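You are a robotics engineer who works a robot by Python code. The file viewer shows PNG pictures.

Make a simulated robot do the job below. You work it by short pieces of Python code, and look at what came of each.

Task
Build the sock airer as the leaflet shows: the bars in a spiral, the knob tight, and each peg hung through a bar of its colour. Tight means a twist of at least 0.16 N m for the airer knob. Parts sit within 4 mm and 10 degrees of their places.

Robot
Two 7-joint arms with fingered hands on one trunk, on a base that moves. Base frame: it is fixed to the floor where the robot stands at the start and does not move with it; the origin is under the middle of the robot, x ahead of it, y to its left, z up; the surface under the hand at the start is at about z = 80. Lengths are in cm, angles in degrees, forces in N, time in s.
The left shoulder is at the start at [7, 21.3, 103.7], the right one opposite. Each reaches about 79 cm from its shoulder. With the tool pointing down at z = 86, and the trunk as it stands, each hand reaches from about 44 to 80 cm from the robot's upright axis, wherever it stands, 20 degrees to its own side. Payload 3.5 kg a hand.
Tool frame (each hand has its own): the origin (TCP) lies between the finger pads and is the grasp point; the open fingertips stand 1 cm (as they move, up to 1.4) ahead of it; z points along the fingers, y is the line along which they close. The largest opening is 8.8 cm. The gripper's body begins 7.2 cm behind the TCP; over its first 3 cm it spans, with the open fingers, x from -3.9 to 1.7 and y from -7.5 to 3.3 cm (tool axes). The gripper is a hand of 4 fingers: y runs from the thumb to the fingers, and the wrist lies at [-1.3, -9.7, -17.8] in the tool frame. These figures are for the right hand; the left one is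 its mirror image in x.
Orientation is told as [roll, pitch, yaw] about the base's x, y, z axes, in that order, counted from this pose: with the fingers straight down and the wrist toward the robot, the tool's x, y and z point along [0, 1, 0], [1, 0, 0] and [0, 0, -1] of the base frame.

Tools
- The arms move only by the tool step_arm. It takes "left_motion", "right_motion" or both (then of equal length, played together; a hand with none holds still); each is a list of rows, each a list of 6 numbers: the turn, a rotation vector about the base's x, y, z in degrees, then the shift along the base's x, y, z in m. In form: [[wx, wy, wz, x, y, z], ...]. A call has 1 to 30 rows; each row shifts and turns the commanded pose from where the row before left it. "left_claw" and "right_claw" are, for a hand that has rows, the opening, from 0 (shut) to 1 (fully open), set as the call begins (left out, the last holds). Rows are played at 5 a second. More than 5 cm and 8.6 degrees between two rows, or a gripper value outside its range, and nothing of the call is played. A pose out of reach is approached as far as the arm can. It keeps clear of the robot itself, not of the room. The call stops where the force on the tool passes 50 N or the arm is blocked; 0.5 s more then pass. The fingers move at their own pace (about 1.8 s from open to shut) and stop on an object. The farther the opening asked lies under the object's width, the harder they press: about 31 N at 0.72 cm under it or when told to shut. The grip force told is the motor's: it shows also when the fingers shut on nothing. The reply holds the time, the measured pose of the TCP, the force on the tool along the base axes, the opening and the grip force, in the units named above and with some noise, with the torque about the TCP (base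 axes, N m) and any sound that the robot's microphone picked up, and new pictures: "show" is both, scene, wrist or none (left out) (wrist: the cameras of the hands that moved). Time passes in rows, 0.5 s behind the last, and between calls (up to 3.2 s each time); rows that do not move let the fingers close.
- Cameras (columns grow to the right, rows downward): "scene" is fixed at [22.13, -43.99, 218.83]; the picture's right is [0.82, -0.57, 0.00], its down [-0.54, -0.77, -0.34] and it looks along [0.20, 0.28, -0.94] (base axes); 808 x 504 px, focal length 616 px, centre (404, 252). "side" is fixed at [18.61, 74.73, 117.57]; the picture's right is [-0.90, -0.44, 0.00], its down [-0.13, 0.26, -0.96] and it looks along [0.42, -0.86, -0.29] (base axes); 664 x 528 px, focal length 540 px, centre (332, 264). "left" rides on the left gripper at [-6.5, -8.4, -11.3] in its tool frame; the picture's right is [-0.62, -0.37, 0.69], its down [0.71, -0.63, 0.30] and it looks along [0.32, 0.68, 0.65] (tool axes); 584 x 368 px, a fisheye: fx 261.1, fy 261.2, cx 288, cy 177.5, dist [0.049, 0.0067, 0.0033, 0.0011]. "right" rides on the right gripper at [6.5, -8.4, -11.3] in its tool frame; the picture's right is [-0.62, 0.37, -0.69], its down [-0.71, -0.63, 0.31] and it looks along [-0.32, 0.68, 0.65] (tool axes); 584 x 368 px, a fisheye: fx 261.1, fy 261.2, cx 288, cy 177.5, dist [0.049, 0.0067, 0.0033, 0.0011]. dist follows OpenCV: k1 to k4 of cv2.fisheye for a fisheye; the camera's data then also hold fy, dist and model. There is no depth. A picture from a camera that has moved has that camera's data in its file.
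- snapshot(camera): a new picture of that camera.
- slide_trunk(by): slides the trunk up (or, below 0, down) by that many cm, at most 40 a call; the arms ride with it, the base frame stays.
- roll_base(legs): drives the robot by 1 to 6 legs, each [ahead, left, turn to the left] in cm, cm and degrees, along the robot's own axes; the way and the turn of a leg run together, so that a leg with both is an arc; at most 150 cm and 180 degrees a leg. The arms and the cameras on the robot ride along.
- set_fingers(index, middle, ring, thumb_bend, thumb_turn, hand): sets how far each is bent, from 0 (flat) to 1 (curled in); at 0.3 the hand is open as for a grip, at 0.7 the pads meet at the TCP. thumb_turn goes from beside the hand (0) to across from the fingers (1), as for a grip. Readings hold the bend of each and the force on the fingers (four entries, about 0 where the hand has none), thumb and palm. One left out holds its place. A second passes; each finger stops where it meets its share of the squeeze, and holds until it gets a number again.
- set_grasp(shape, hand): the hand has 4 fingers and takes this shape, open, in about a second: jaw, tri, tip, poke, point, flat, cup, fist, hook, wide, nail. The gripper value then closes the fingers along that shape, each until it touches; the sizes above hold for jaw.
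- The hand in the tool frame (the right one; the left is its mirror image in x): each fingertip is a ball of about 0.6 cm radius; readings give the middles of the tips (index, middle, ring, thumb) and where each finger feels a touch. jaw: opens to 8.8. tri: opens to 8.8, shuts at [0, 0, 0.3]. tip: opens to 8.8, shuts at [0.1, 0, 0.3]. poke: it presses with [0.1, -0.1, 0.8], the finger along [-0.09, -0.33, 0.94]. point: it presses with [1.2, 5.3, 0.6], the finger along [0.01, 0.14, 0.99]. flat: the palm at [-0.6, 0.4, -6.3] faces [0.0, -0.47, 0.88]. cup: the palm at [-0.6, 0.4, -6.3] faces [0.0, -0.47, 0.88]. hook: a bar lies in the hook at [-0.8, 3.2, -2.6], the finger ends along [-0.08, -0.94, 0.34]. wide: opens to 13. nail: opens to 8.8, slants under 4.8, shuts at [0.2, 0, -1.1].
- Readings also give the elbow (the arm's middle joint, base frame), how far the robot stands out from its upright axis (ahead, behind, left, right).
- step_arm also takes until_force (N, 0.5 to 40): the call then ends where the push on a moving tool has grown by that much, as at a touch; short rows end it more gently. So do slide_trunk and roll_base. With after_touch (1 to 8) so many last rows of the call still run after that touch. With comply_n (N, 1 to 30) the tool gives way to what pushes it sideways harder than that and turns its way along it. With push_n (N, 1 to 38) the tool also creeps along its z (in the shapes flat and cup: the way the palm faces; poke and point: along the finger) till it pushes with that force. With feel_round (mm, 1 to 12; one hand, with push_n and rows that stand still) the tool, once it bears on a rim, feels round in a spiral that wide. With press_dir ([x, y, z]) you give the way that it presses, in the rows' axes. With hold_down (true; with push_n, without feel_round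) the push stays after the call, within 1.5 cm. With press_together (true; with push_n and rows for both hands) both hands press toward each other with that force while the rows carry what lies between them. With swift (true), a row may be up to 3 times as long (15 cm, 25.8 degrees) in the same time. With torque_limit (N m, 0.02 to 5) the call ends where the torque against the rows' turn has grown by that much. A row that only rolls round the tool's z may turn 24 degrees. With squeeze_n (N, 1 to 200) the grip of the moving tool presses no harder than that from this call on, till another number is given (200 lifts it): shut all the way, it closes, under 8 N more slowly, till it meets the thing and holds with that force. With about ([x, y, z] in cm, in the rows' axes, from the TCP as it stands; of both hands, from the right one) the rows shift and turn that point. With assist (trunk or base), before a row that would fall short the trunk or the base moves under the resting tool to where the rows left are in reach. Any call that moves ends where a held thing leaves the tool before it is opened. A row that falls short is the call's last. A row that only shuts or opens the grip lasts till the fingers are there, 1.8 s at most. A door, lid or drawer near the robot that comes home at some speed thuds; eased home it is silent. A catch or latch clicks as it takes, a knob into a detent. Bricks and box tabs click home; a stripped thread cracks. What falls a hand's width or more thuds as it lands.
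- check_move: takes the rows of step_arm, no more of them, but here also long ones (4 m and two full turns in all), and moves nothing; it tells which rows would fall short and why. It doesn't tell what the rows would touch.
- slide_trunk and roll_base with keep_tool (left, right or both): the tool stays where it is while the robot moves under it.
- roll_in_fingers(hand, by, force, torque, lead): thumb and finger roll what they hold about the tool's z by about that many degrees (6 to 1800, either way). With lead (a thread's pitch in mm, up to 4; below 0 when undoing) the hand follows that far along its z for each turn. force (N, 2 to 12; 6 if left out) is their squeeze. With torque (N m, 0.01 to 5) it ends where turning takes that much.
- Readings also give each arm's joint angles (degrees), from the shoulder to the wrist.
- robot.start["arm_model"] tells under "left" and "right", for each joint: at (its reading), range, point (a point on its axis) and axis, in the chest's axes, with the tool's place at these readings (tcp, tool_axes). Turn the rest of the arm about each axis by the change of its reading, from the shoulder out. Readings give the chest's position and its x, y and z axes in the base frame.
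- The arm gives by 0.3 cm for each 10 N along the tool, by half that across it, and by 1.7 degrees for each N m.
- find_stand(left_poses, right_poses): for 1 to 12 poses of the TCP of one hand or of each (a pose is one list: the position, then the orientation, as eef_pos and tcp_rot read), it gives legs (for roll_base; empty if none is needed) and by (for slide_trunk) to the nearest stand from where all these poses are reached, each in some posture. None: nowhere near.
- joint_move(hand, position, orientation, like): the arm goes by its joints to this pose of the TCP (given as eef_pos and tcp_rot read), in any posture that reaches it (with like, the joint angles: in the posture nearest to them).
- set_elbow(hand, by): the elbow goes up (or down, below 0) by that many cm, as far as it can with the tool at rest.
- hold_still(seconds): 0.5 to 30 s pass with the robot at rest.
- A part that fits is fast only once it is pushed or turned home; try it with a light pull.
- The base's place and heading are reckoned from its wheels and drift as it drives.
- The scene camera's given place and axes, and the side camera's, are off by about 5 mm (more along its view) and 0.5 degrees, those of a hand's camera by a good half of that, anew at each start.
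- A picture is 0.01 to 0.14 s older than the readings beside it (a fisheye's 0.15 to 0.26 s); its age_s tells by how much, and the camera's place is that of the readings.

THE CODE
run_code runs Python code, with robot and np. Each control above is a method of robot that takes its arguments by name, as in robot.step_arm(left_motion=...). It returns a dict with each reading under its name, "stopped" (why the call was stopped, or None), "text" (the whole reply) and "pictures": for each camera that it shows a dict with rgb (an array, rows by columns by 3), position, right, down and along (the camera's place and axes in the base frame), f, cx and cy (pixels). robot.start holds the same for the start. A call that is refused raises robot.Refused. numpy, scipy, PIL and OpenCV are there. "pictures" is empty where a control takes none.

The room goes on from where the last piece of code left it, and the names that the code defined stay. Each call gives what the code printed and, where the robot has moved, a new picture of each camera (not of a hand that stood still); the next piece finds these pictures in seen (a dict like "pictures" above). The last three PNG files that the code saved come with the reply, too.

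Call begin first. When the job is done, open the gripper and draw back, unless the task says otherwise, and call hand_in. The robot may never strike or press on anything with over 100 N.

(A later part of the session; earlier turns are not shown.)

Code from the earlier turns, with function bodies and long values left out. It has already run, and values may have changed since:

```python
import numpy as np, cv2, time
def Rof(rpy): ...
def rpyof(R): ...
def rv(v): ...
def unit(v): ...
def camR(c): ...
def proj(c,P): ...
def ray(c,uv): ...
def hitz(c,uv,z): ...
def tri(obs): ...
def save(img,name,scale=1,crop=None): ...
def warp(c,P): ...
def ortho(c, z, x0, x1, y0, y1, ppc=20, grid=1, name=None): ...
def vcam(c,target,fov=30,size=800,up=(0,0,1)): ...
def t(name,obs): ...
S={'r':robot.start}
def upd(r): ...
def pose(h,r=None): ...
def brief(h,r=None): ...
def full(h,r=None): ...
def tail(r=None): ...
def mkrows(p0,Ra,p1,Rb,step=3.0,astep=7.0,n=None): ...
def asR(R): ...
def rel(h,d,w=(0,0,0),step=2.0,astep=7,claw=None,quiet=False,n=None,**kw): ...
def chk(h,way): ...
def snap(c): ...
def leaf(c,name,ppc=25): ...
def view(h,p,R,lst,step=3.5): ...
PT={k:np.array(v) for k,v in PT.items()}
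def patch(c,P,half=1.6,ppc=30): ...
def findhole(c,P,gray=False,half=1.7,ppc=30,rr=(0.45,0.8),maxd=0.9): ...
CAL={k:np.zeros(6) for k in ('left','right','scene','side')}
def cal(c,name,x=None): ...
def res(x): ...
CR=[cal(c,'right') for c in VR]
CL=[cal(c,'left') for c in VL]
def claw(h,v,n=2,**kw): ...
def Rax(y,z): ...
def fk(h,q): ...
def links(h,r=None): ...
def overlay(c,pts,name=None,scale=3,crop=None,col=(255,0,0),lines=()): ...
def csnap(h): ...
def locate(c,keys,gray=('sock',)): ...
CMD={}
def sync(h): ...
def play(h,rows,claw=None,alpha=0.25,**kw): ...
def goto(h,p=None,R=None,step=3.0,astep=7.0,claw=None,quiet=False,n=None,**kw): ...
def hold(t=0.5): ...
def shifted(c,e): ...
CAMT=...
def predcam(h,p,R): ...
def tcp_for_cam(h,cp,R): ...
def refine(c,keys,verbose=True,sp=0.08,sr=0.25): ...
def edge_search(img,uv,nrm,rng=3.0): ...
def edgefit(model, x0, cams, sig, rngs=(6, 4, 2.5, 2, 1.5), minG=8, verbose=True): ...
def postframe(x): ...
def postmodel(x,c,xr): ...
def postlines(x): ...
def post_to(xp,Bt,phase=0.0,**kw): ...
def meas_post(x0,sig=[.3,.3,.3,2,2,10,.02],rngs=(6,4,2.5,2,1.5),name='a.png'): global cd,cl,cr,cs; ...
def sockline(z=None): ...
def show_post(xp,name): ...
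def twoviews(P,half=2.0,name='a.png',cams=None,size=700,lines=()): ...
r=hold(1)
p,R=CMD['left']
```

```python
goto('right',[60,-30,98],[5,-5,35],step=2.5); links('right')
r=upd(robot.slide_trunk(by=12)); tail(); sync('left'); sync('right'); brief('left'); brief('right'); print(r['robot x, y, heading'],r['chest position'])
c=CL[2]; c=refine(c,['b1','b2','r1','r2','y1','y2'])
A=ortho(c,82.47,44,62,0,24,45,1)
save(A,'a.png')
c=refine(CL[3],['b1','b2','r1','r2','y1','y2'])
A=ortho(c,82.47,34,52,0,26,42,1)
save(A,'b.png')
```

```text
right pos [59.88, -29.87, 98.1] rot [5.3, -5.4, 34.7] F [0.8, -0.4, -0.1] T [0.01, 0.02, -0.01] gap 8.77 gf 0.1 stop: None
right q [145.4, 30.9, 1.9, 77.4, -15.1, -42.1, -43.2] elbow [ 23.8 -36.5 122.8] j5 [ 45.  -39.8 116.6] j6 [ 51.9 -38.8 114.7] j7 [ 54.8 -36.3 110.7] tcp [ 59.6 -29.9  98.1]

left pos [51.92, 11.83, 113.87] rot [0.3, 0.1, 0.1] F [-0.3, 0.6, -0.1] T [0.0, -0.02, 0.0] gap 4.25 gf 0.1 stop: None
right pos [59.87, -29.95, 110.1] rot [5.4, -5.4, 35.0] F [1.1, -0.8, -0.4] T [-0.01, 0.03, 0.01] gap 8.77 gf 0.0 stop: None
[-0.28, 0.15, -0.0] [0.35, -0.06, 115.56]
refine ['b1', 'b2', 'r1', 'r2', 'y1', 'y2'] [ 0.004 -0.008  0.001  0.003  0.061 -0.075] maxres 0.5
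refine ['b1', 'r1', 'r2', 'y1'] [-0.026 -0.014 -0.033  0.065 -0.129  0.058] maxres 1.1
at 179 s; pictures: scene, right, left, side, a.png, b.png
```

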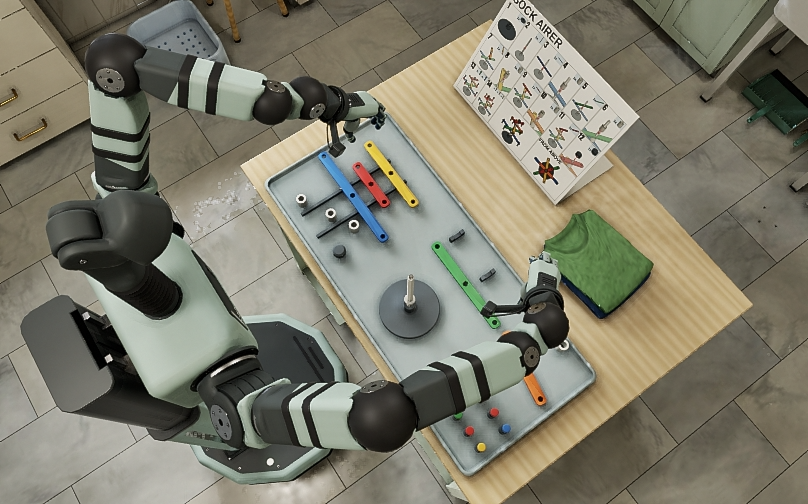

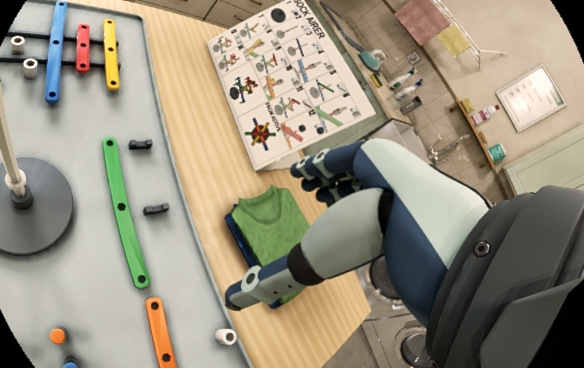

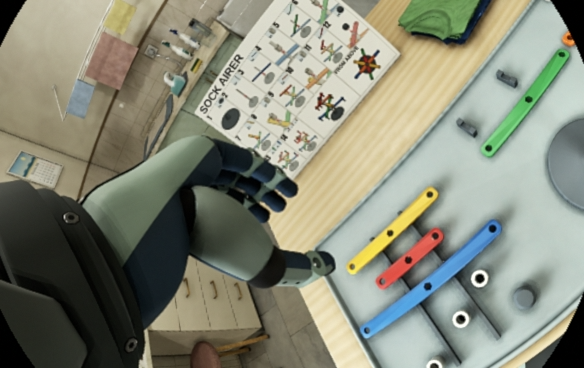

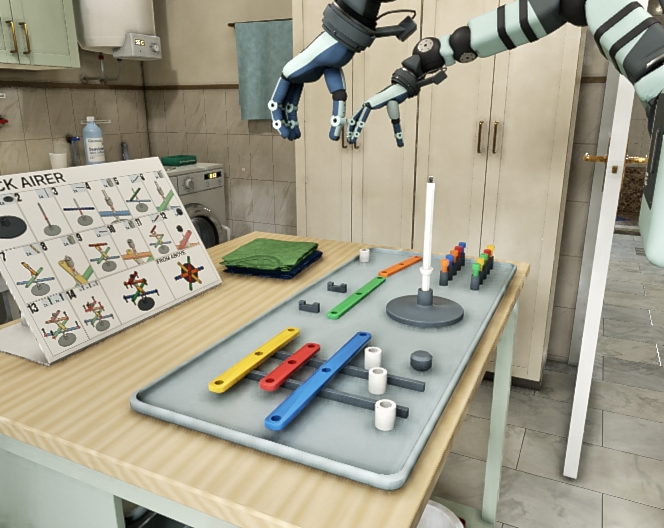

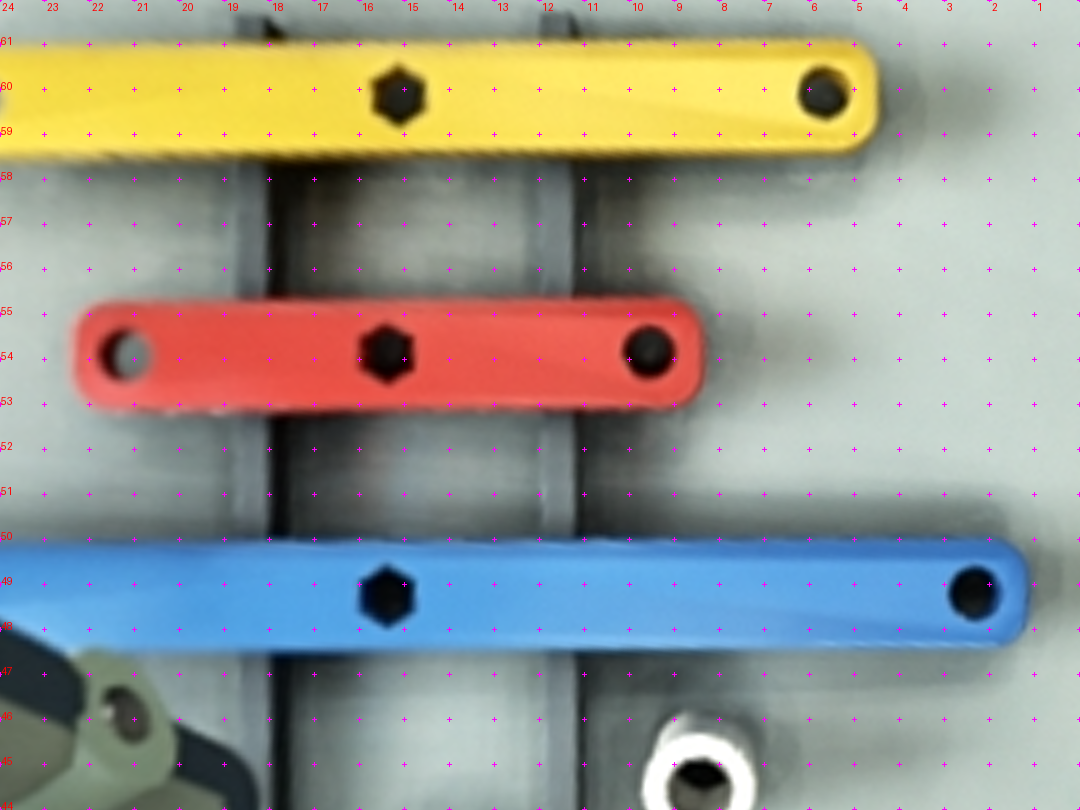

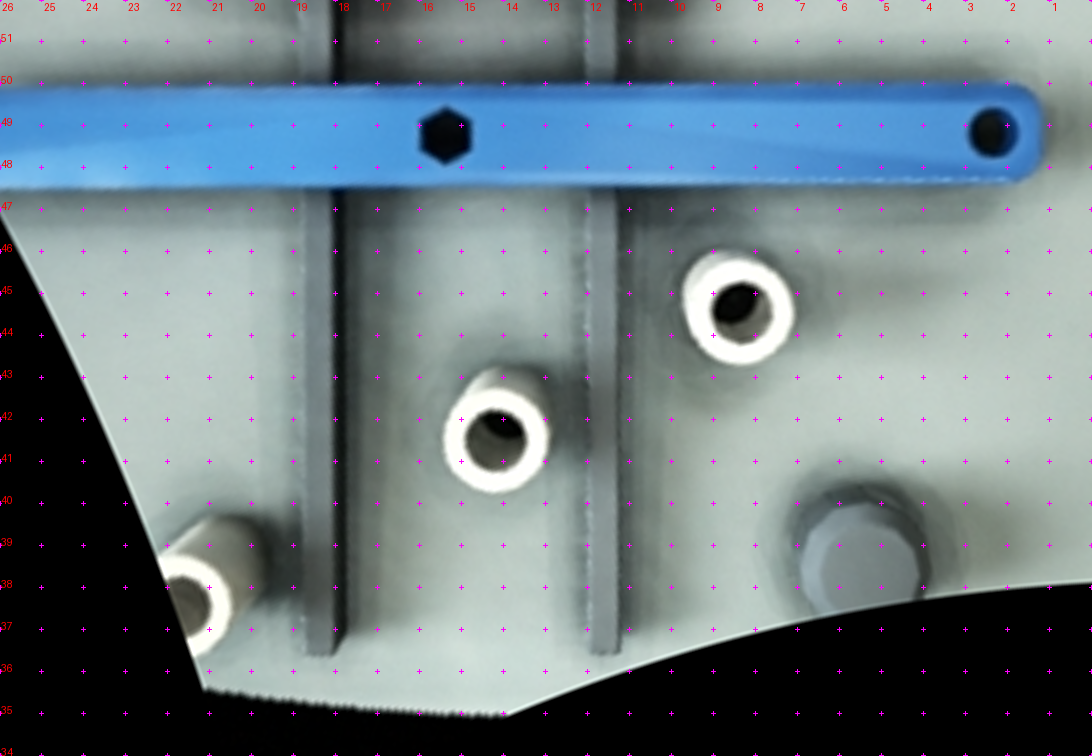

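```python
import io,contextlib
allk=list(PT)
RL=[refine(c,allk,False) for c in CL[1:]]; RR=[refine(c,allk,False) for c in CR]
def circ(C,r,a,e1=np.array([1.,0,0]),e2=np.array([0,1.,0])):
    a=np.asarray(a); return np.array(C)+r*(np.cos(a)[:,None]*e1+np.sin(a)[:,None]*e2)
def spmodel(x,c,xr):
    # x: cx,cy,ztop,zbot,ro,ri
    v=np.array(c['position'])-[xr[0],xr[1],xr[2]]; az=np.arctan2(v[1],v[0]); el=np.hypot(v[0],v[1])/v[2]
    P=[];Q=[]
    def add(C,r,a): P.append(circ(C,r,a)); Q.append(circ(C,r,a+.05))
    add(x[:3],x[5],np.linspace(0,2*np.pi,16,endpoint=False))
    add(x[:3],x[4],az+np.pi+np.linspace(-1.3,1.3,10))
    if el>0.25: add([x[0],x[1],x[3]],x[4],az+np.linspace(-1.1,1.1,8))
    return np.vstack(P),np.vstack(Q)
def vis(c,P,m=25):
    uv=proj(c,P); 
    if not(m<uv[0]<584-m and m<uv[1]<368-m): return False
    u=uv[0] if c in_right(c) else 584-uv[0]
''' '''
```

```text
Traceback (most recent call last):
  File "code33", line 19
    u=uv[0] if c in_right(c) else 584-uv[0]
      ^^^^^^^^^^
SyntaxError: expected 'else' after 'if' expression
at 179 s; pictures: none, as the robot has not moved
```

```python
allk=list(PT)
RL=[refine(c,allk,False) for c in CL[1:]]; RR=[refine(c,allk,False) for c in CR]
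for c in RL: c['hand']='left'
for c in RR: c['hand']='right'
def circ(C,r,a,e1=np.array([1.,0,0]),e2=np.array([0,1.,0])):
    a=np.asarray(a); return np.array(C)+r*(np.cos(a)[:,None]*e1+np.sin(a)[:,None]*e2)
def spmodel(x,c,xr):
    v=np.array(c['position'])-[xr[0],xr[1],xr[2]]; az=np.arctan2(v[1],v[0]); el=np.hypot(v[0],v[1])/v[2]
    P=[];Q=[]
    def add(C,r,a): P.append(circ(C,r,a)); Q.append(circ(C,r,a+.05))
    add(x[:3],x[5],np.linspace(0,2*np.pi,16,endpoint=False))
    add(x[:3],x[4],az+np.pi+np.linspace(-1.3,1.3,10))
    if el>0.25: add([x[0],x[1],x[3]],x[4],az+np.linspace(-1.1,1.1,8))
    return np.vstack(P),np.vstack(Q)
from matplotlib.path import Path as MPath
```

```text
Traceback (most recent call last):
  File "code34", line 16, in <module>
    from matplotlib.path import Path as MPath
ModuleNotFoundError: No module named 'matplotlib'
at 179 s; pictures: none, as the robot has not moved
```

```python
HM=np.zeros((368,584),np.uint8)
cv2.fillPoly(HM,[np.array([[283,160],[370,130],[500,185],[584,170],[584,368],[420,368],[370,260],[235,320],[215,295],[300,235],[300,200]])],1)
def vis(c,P,m=18):
    uv=proj(c,P)
    if not(m<uv[0]<584-m and m<uv[1]<368-m) or np.hypot(uv[0]-288,uv[1]-177.5)>290: return False
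    u=uv[0] if c['hand']=='right' else 576-uv[0]
    u=int(np.clip(u,0,583)); v=int(uv[1])
    return not HM[max(v-10,0):v+10,max(u-10,0):u+10].any()
SP=[]
for g in ([44.5,8.4],[41.6,14.1],[37.9,21.3],[66.2,-42.3]):
    P=np.array(g+[83.]); cs_=[c for c in RL+RR if vis(c,P)]
    x,T=edgefit(spmodel,np.r_[P,80.35,1.2,.73],cs_,[.5,.5,.5,.5,.05,.05],rngs=(4,3,2,1.5,1.5),verbose=False); print(len(cs_),x); SP.append(x)
ims=[]
for c in (RL[3],RL[4],RL[1],RR[8]):
    v=vcam(c,[39,8,82],26,500); an=np.linspace(0,2*np.pi,40)
    ims.append(overlay(v,[],None,1,lines=[circ([x[0],x[1],z],r,an) for x in SP[:2] for z,r in ((x[2],x[4]),(x[2],x[5]),(x[3],x[4]))]))
save(np.vstack([np.hstack(ims[:2]),np.hstack(ims[2:])]),'a.png')
ims=[]
for c in (RR[4],RR[9],RR[10],RR[6]):
    ims.append(ortho(c,85.0,35,48,-52,-29,30,1))
save(np.vstack([np.hstack(ims[:2]),np.hstack(ims[2:])]),'b.png')
```

```text
6 [44.672  8.43  83.341 80.472  1.191  0.695]
6 [41.738 14.07  83.344 80.53   1.187  0.698]
3 [37.914 21.321 83.339 80.55   1.168  0.682]
2 [ 66.405 -42.31   83.142  80.827   1.404   0.281]
at 179 s; pictures: a.png, b.png
```

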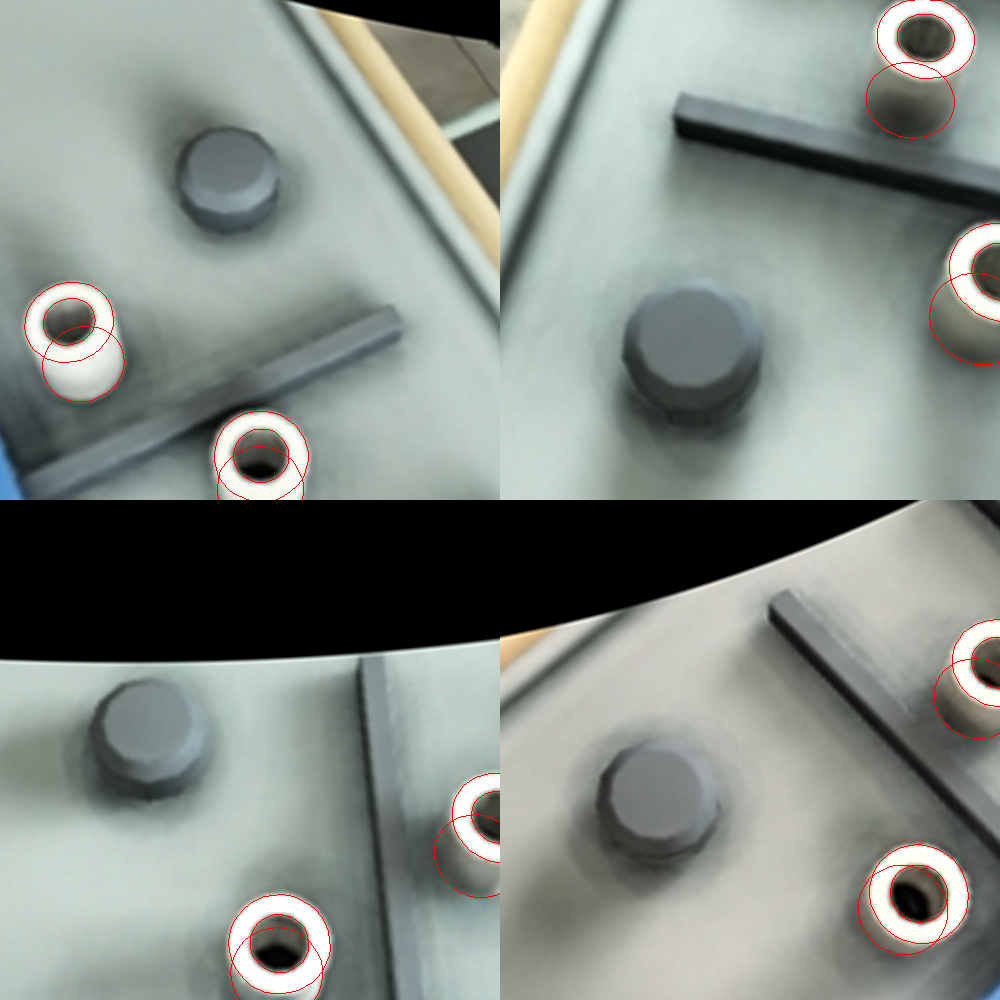

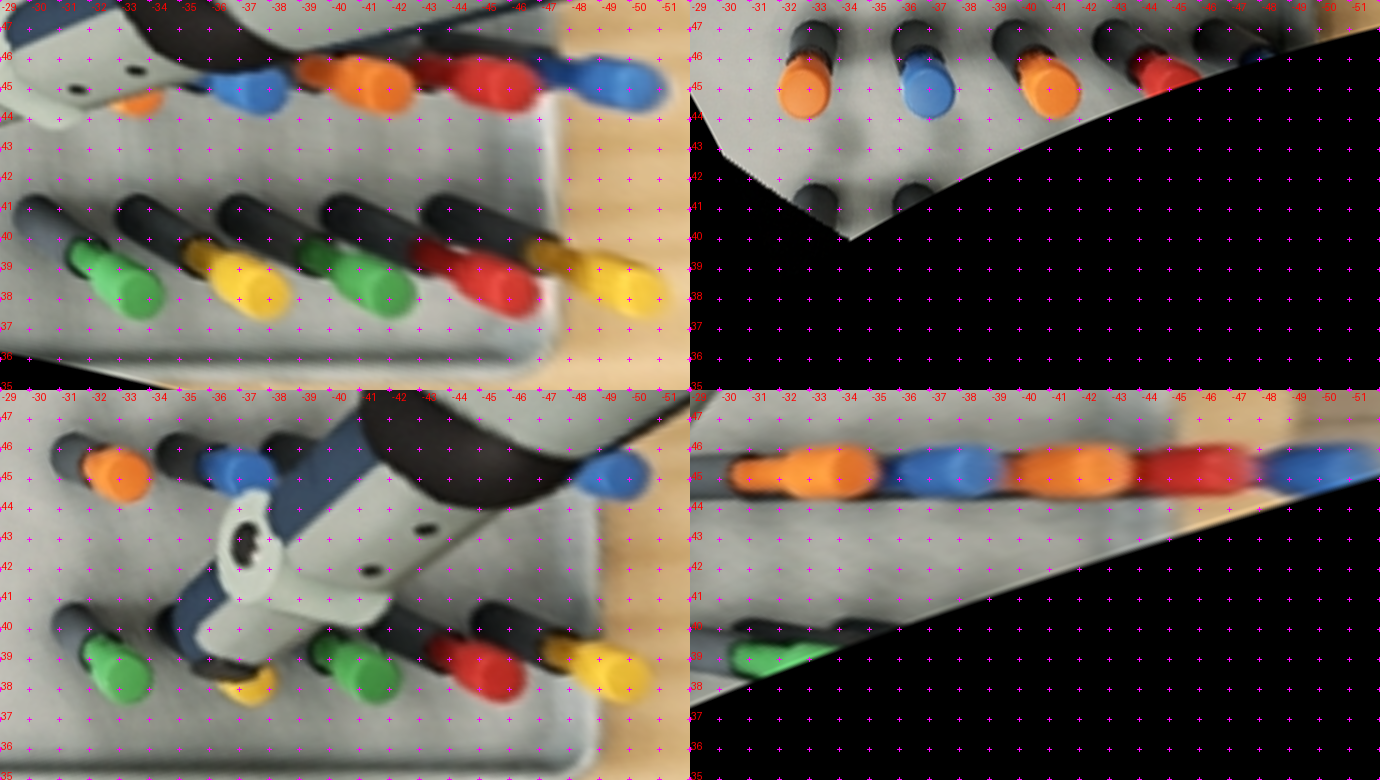

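```python
TOP=np.array([44.15,-15.36,105.5])
for cp,R in [([51,-25,116],[22,-5,55]),([48,-27,116],[25,0,40]),([52,-24,117],[20,0,65])]:
    p=tcp_for_cam('right',cp,R); print(cp,R,p,proj(predcam('right',p,R),np.array([TOP,PT['sock'],TOP+[0,13,0],TOP-[0,13,0]])).round(0).tolist(),'wrist',p+Rof(R)@[-1.3,-9.7,-17.8])
    chk('right',[(p,R)])
```

```text
[51, -25, 116] [22, -5, 55] [ 57.914 -18.252 103.869] [[34.0, 137.0], [92.0, 272.0], [106.0, 31.0], [-50.0, 459.0]] wrist [ 58.021 -31.827 118.98 ]
2 rows: every row is in reach
right fingertips at the last pose, as now bent (base frame): [[60.3, -13.9, 104.2], [61.4, -14.5, 103.6], [62.6, -15.3, 103.4], [55.0, -22.3, 103.3]]
[48, -27, 116] [25, 0, 40] [ 55.152 -22.455 103.012] [[61.0, 127.0], [119.0, 258.0], [84.0, 24.0], [89.0, 418.0]] wrist [ 53.314 -35.355 118.595]
2 rows: every row is in reach
right fingertips at the last pose, as now bent (base frame): [[58.6, -18.9, 103.0], [59.4, -19.8, 102.3], [60.3, -20.8, 102.0], [51.3, -25.6, 102.9]]
[52, -24, 117] [20, 0, 65] [ 57.583 -17.335 104.158] [[58.0, 125.0], [106.0, 247.0], [144.0, 22.0], [-57.0, 400.0]] wrist [ 60.108 -29.215 120.44 ]
2 rows: every row is in reach
right fingertips at the last pose, as now bent (base frame): [[59.2, -12.7, 104.1], [60.4, -13.1, 103.5], [61.7, -13.7, 103.3], [55.5, -21.8, 104.0]]
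at 179 s; pictures: scene, side
```

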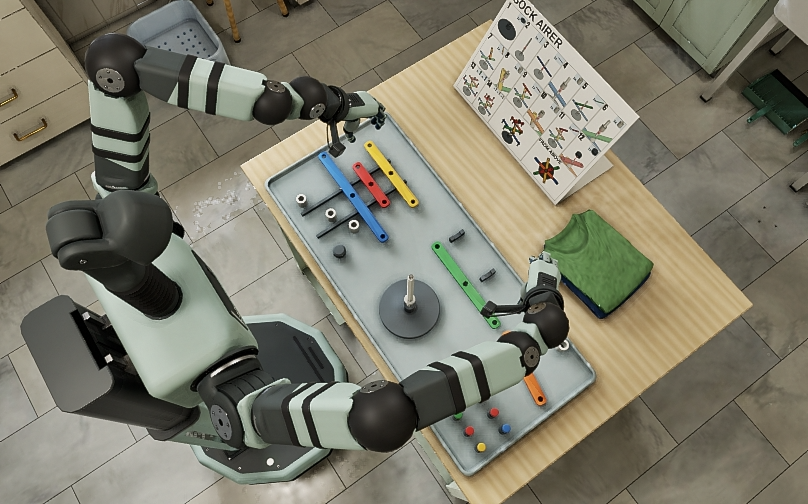

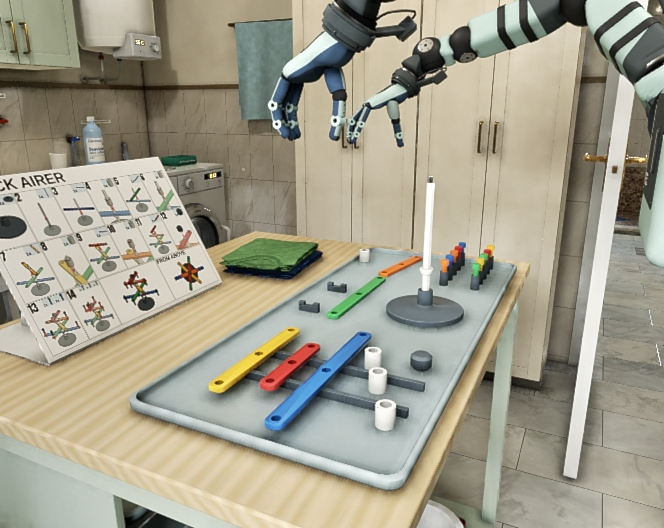

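```python
OBSR=([57.6,-17.3,105.5],[20,0,65])
goto('right',*OBSR,claw=0.2); links('right')
upd(robot.set_grasp(shape='tri',hand='left'))
goto('left',[44.15,-9.86,109],[0,0,0],claw=0.42); links('left'); tail(); hold(1)
cr=refine(csnap('right'),allk); cl=refine(csnap('left'),allk)
vs=twoviews(TOP,1.5)
```

```text
right pos [57.57, -17.27, 105.58] rot [19.6, 0.0, 65.2] F [0.3, 0.5, 0.3] T [0.0, -0.02, 0.02] gap 1.62 gf 0.1 stop: None
right q [122.5, 24.6, 23.0, 59.0, -24.6, -69.1, -42.3] elbow [ 31.5 -32.6 128. ] j5 [ 53.3 -32.1 122.7] j6 [ 59.7 -29.  122. ] j7 [ 59.8 -25.4 117.9] tcp [ 57.3 -17.2 105.7]
left pos [44.06, -9.44, 109.17] rot [-0.3, 0.0, 0.2] F [-0.5, 0.2, -0.4] T [0.01, 0.01, -0.02] gap 3.66 gf 0.1 stop: None
left q [151.4, -12.6, 63.7, 97.9, 55.2, -19.1, 21.3] elbow [ 21.8  12.1 139.9] j5 [ 28.3  -7.4 131.1] j6 [ 34.2  -8.2 127. ] j7 [ 37.6  -8.3 122.7] tcp [ 44.   -9.6 109.3]
left joints allow a turn about the tool's z of: [180.0, 0.0]
refine ['g0', 'g1', 'b2', 'r1'] [ 0.008 -0.033  0.048  0.088  0.115 -0.029] maxres 1.2
refine ['g0', 'g1', 'g2', 'b1', 'b2', 'r1'] [-0.028  0.008 -0.084 -0.108 -0.037  0.003] maxres 0.8
left right [ 0.09 -1.    0.  ] down [-0.87 -0.08 -0.49] px/cm 233.33333333333334
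right right [ 0.76  0.65 -0.  ] down [ 0.48 -0.57 -0.67] px/cm 233.33333333333334
at 186 s; pictures: scene, right, left, side, a.png
```

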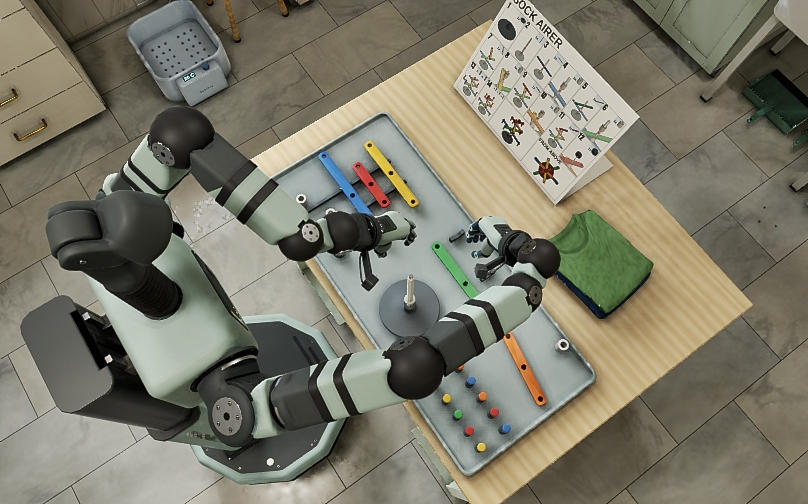

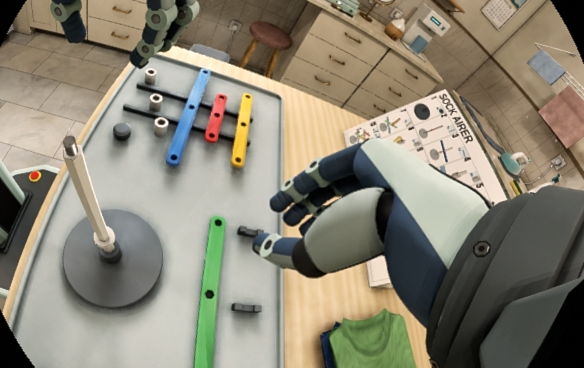

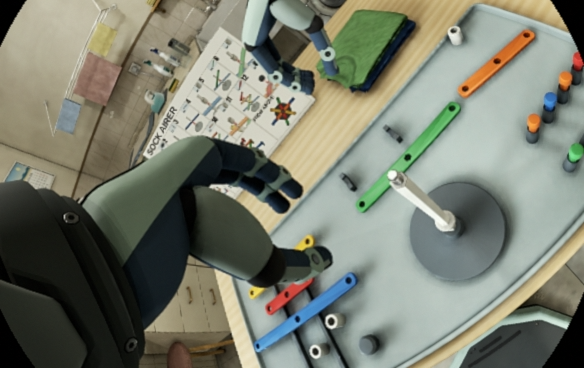

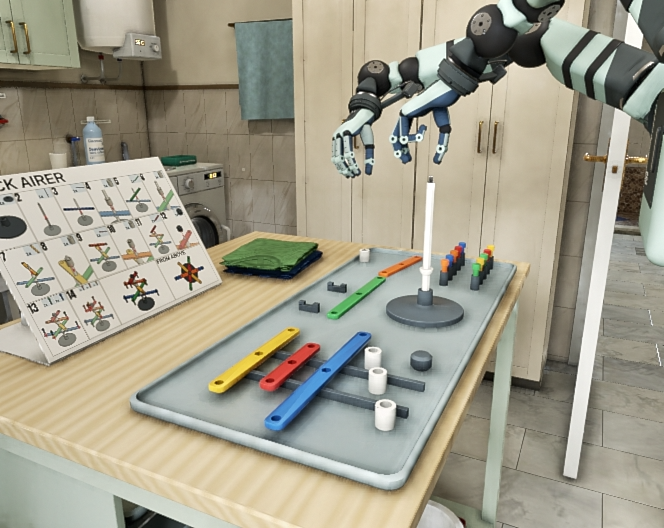

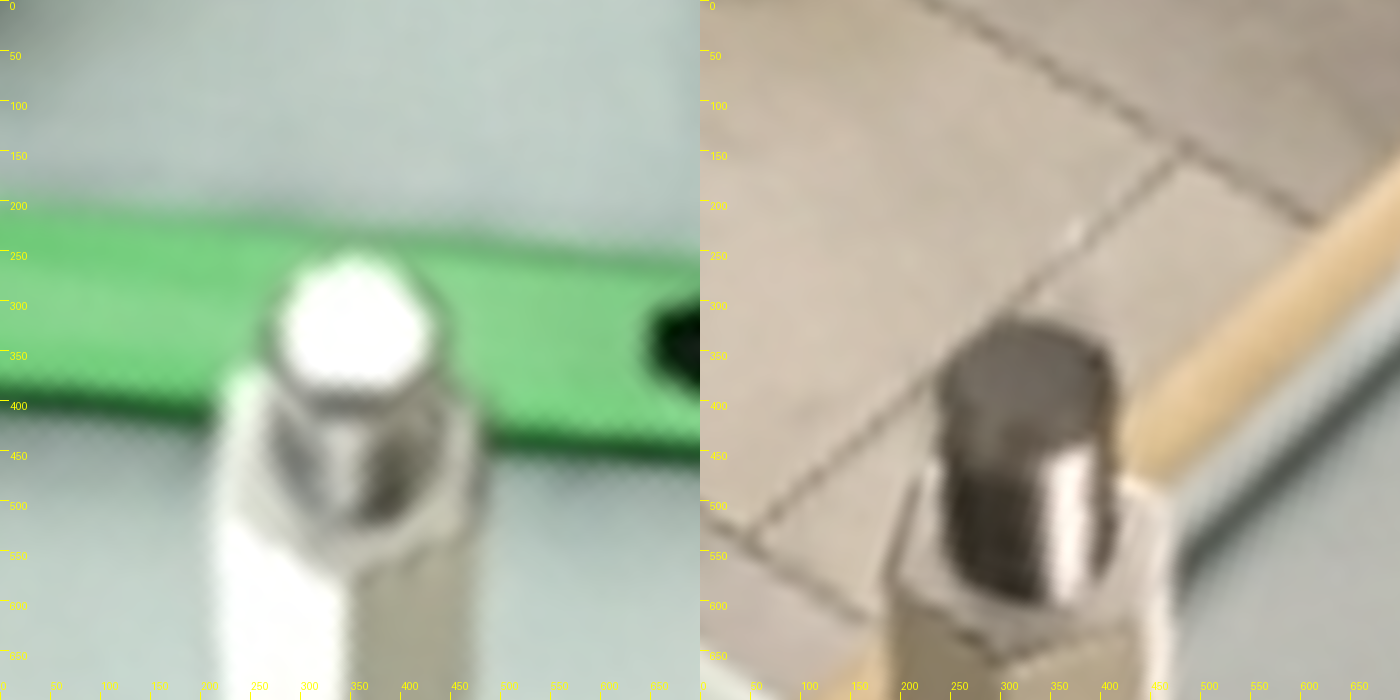

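```python
print(tri([(vs[0],(355,325)),(vs[1],(328,387))]))
print(tri([(cl,proj(cl,vs[0]['position']+10*ray(vs[0],(355,325)))),(cr,proj(cr,vs[1]['position']+10*ray(vs[1],(328,387))))]))
goto('left',[50,22,110],[0,5,0]); goto('right',[56,-26,110],[5,5,20])
r=upd(robot.roll_base(legs=[[-2,-11,0]])); tail(); print(r['robot x, y, heading'],r['chest position']); hold(1); sync('left'); sync('right'); brief('left'); brief('right')
```

```text
(array([ 44.227, -15.456, 105.472]), [[18.9, 14.5], [21.3, -11.1]])
(array([ 44.218, -15.475, 105.48 ]), [[1.8, -0.4], [1.5, -1.5]])
left pos [49.98, 22.0, 109.97] rot [-0.2, 4.8, -0.2] F [0.6, -0.5, 0.2] T [-0.01, 0.01, -0.01] gap 3.66 gf 0.1 stop: None
right pos [56.14, -26.01, 109.77] rot [4.7, 5.1, 20.0] F [0.0, -0.3, -1.2] T [0.03, -0.02, 0.04] gap 1.75 gf 0.1 stop: None

[-2.02, -11.34, -0.1] [-1.62, -10.96, 115.71]
left pos [48.09, 11.19, 110.01] rot [-0.2, 5.1, -0.2] F [0.2, 0.2, 0.6] T [0.02, -0.03, 0.0] gap 3.66 gf 0.0 stop: None
right pos [54.23, -36.94, 109.72] rot [4.7, 5.2, 20.1] F [-0.3, -0.1, 0.4] T [0.02, -0.02, 0.0] gap 1.75 gf 0.1 stop: None
at 193 s; pictures: scene, right, left, side
```

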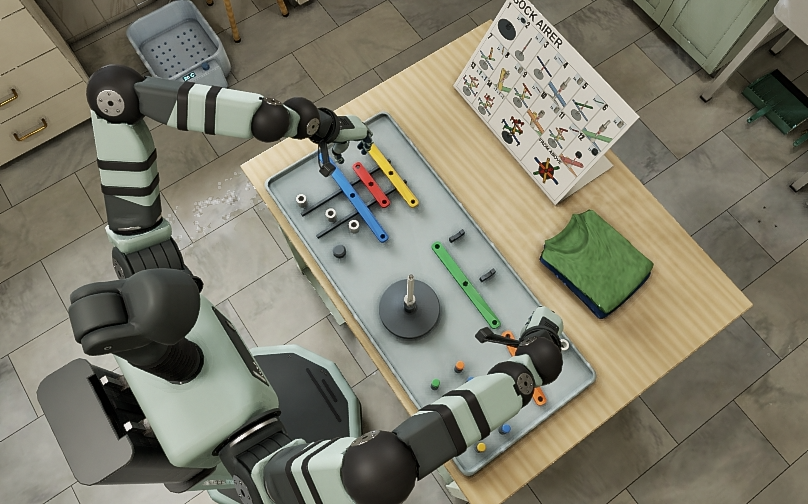

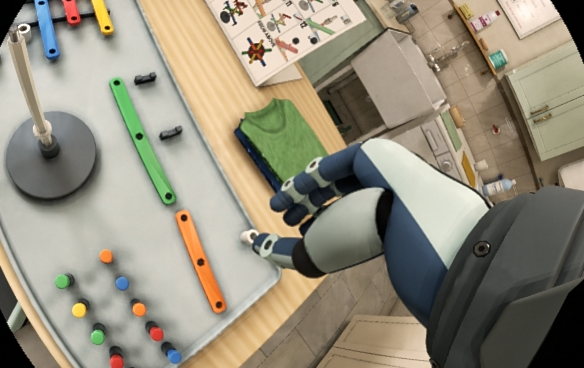

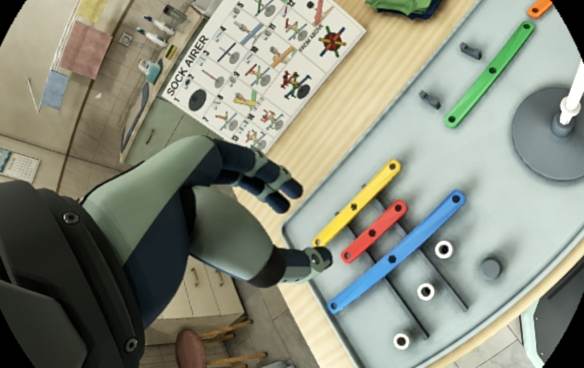

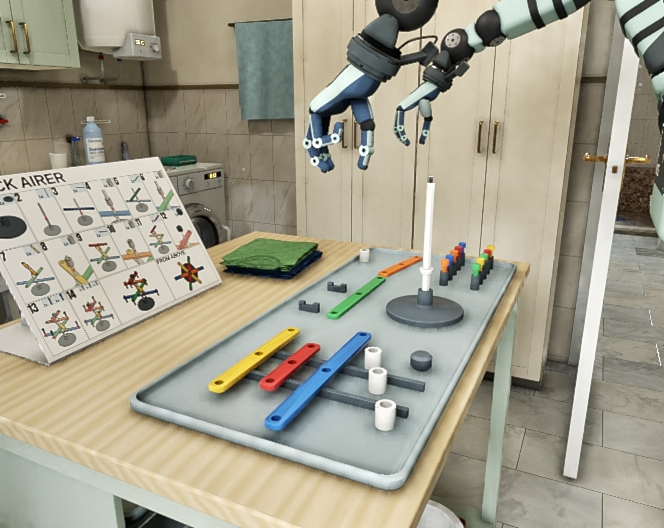

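```python
V2R=[];V2L=[]
def view(h,p,R,lst,step=3.0):
    goto(h,p,R,step=step,quiet=True); hold(1.0)
    c=csnap(h); c['hand']=h; lst.append(c); return c
for p,R in [([60,-36,95],[0,5,0]),([62,-48,94],[0,0,0]),([49,-48,96],[0,12,0]),([44,-44,97],[10,15,-25]),([50,-40,97],[-10,20,10])]:
    c=view('right',p,R,V2R); print('R',locate(c,allk[1:]))
goto('right',[56,-36,108],[5,5,20])
for p,R in [([52,14,96],[0,12,0]),([50,22,95],[0,12,20]),([56,22,94],[0,10,-10])]:
    c=view('left',p,R,V2L); print('L',locate(c,allk[1:]))
save(np.vstack([np.hstack([c['rgb'] for c in V2R[:3]]),np.hstack([c['rgb'] for c in V2R[3:]+V2L[:1]])]),'a.png')
```

```text
R (array([ 0.102, -0.008,  0.031]), 5, np.float64(0.12195350718710074))
R (array([ 0.038, -0.073,  0.105]), 4, np.float64(0.27613483651913384))
R (array([-0.087, -0.132,  0.092]), 4, np.float64(0.2048034668871992))
R (array([-0.034, -0.05 ,  0.089]), 4, np.float64(0.08205028247266455))
R (array([-0.207,  0.011,  0.097]), 3, np.float64(0.16442348255594652))
right pos [56.26, -36.01, 107.85] rot [4.9, 4.9, 20.1] F [-1.0, -0.7, -0.6] T [0.01, 0.0, -0.01] gap 1.75 gf 0.0 stop: None
L (array([ 0.023, -0.071,  0.211]), 9, np.float64(0.5590249040848789))
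L (array([ 0.131, -0.205,  0.067]), 6, np.float64(0.403975085007346))
L (array([ 0.039, -0.002,  0.048]), 7, np.float64(0.35173217996739936))
at 216 s; pictures: scene, right, left, side, a.png
```

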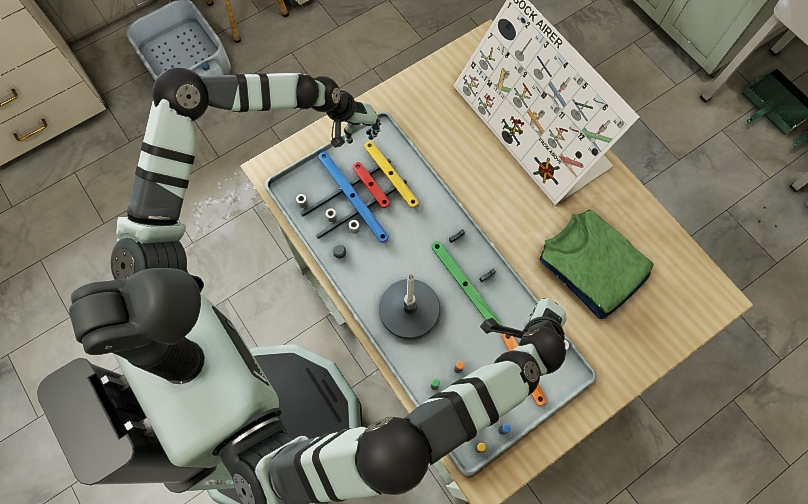

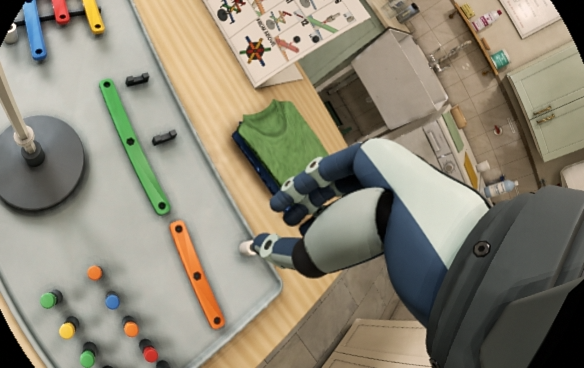

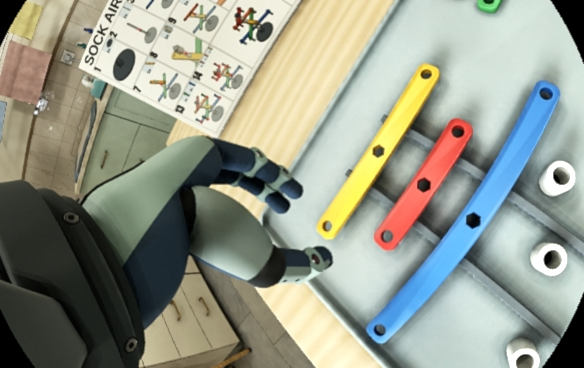

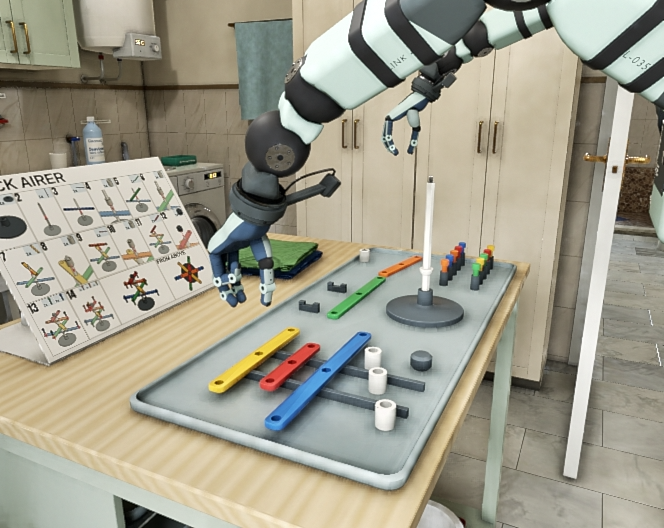

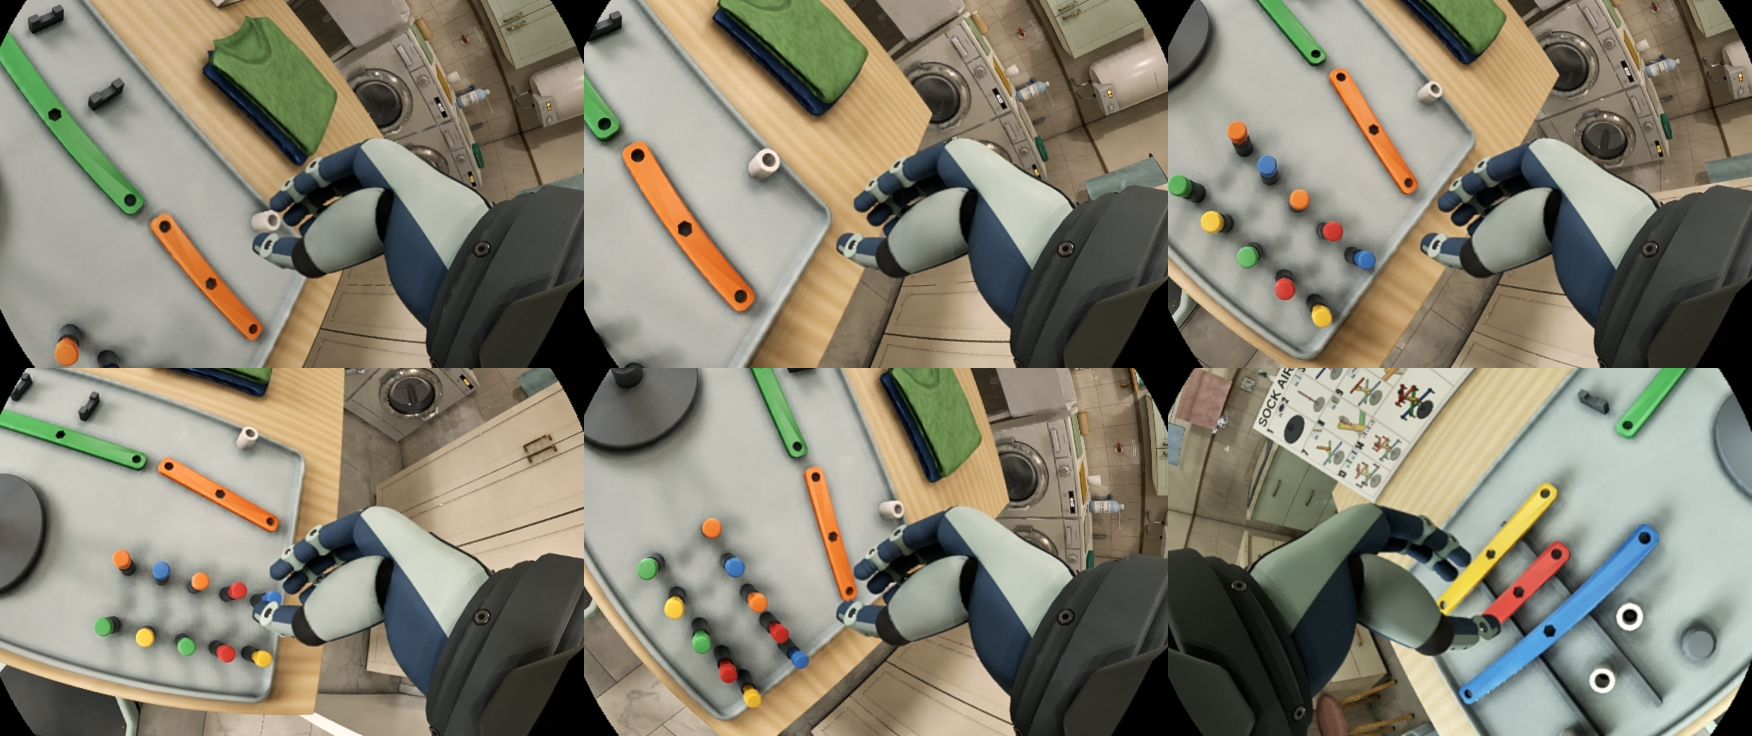

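```python
R2R=[dict(refine(c,allk[1:],False),hand='right') for c in V2R]; R2L=[dict(refine(c,allk[1:],False),hand='left') for c in V2L]
OFF=np.array([0,-0.07,0.09])
Pg=np.array([48.74,20.9,82.36])-OFF
goto('left',Pg+[0,0,6],[0,0,0.2],claw=0.42); 
goto('left',Pg+[0,0,2],[0,0,0.2],step=1); hold(1); full('left')
c=csnap('left'); e,n,m=locate(c,['b1','b2','r1','r2','y1','y2']); 
ctp=lambda h,c: np.array(c['position'])-camR(c)@CAL[h][:3]-pose(h)[1]@np.array(CAMT[h]['p'])
print(e,n,m,'true tcp',ctp('left',c)+e,'cmd',CMD['left'][0])
```

```text
left pos [48.75, 21.0, 88.33] rot [-0.1, 0.0, 0.5] F [-0.5, -0.2, 0.4] T [-0.01, -0.01, 0.01] gap 3.67 gf 0.1 stop: None
left pos [48.8, 21.05, 84.02] rot [-0.1, 0.1, 0.4] F [0.4, -0.1, 0.2] T [0.01, -0.01, -0.01] gap 3.67 gf 0.0 stop: None
left pos [48.78, 21.05, 84.05] rot [-0.1, 0.1, 0.4] F [-0.4, -0.7, 0.2] T [-0.02, 0.04, 0.01] gap 3.67 gf 0.0 stop: None
   bend [0.54, 0.53, 0.95, 0.52, 1.0] ff [0.1, 0.0, 0.1, 0.0, 0.1, 0.0] tips [[-0.64, 2.37, 0.37], [0.83, 2.37, 0.43], [2.04, -0.61, -4.63], [-0.02, -2.45, 0.23]] q [124.2, 50.6, 19.5, 110.5, 18.7, 21.5, -43.8] elbow [22.63, 32.73, 124.25]
[-0.018 -0.133  0.112] 1 1.7104184735217132e-09 true tcp [48.767 20.905 84.276] cmd [48.755 20.99  84.208]
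at 220 s; pictures: scene, left, side
```

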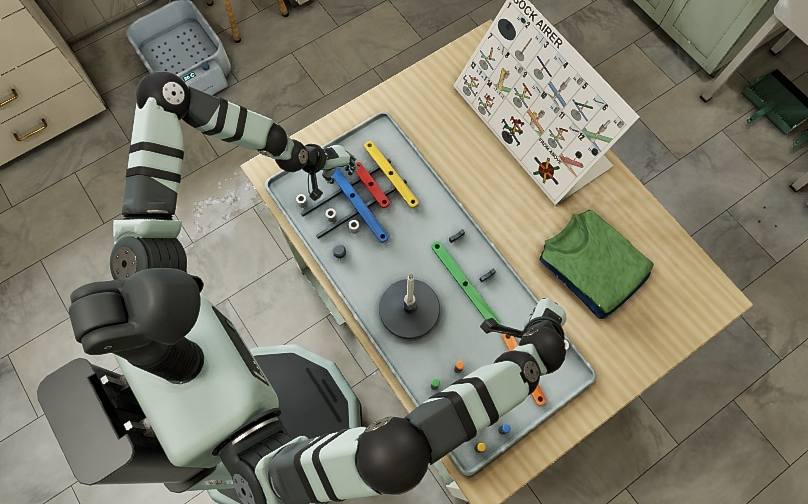

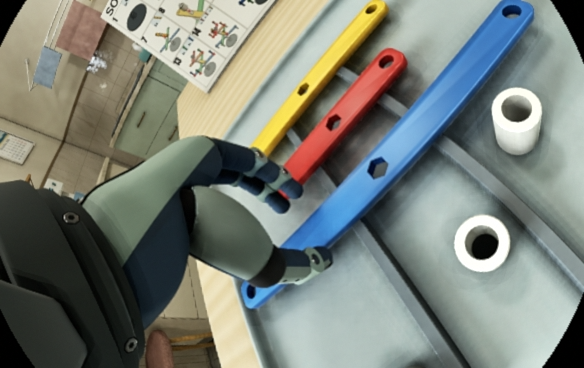

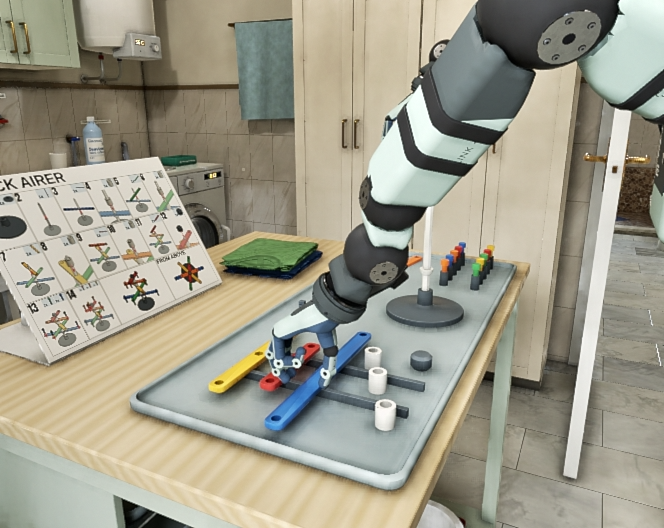

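```python
def tch(h): 
    r=S['r']; print('  ff',r[h+'_finger forces'],'tips',r[h+'_fingertips'],'touch',r.get(h+'_touch'),'meanF',r.get(h+'_mean force'),'T',r[h+'_ft_torque'])
goto('left',Pg,[0,0,0.2],step=0.5,until_force=3)
claw('left',0.0,n=3,squeeze_n=16); hold(1); brief('left'); tch('left')
c0=csnap('left')
rel('left',[0,0,3],step=0.6); hold(1); tch('left')
c=csnap('left')
save(np.hstack([c0['rgb'][:,200:],c['rgb'][:,200:]]),'a.png',2)
```

```text
left pos [48.87, 21.0, 82.19] rot [-0.1, 0.1, 0.4] F [0.5, -0.4, 0.1] T [0.01, -0.01, -0.02] gap 3.67 gf 0.0 stop: None
left pos [48.84, 20.98, 82.2] rot [-0.1, 0.1, 0.4] F [-0.7, -0.1, 0.1] T [0.0, -0.07, 0.01] gap 1.77 gf 16.2 stop: None
  ff [6.2, 7.8, 0.1, 0.1, 14.3, 0.1] tips [[-0.53, 1.39, 0.32], [0.85, 1.39, 0.28], [2.09, -0.5, -5.48], [0.01, -1.89, 0.21]] touch [[-0.61, 1.01, 0.3], [0.7, 1.05, 0.23], None, [-0.03, -1.39, 0.22]] meanF [-0.03, -0.02, 0.4] T [0.0, -0.07, 0.01]
left pos [48.72, 20.82, 85.24] rot [0.0, 0.1, 0.4] F [0.4, 0.3, -0.3] T [0.05, -0.02, 0.01] gap 1.76 gf 15.8 stop: None
  ff [5.8, 8.8, 0.0, 0.0, 14.7, 0.1] tips [[-0.53, 1.39, 0.32], [0.85, 1.39, 0.28], [2.12, -0.41, -5.53], [0.0, -1.8, 0.29]] touch [[-0.6, 1.01, 0.3], [0.76, 0.98, 0.27], None, [0.04, -1.42, 0.1]] meanF [-0.24, 0.07, -0.56] T [0.03, 0.02, -0.01]
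at 227 s; pictures: scene, left, side, a.png
```

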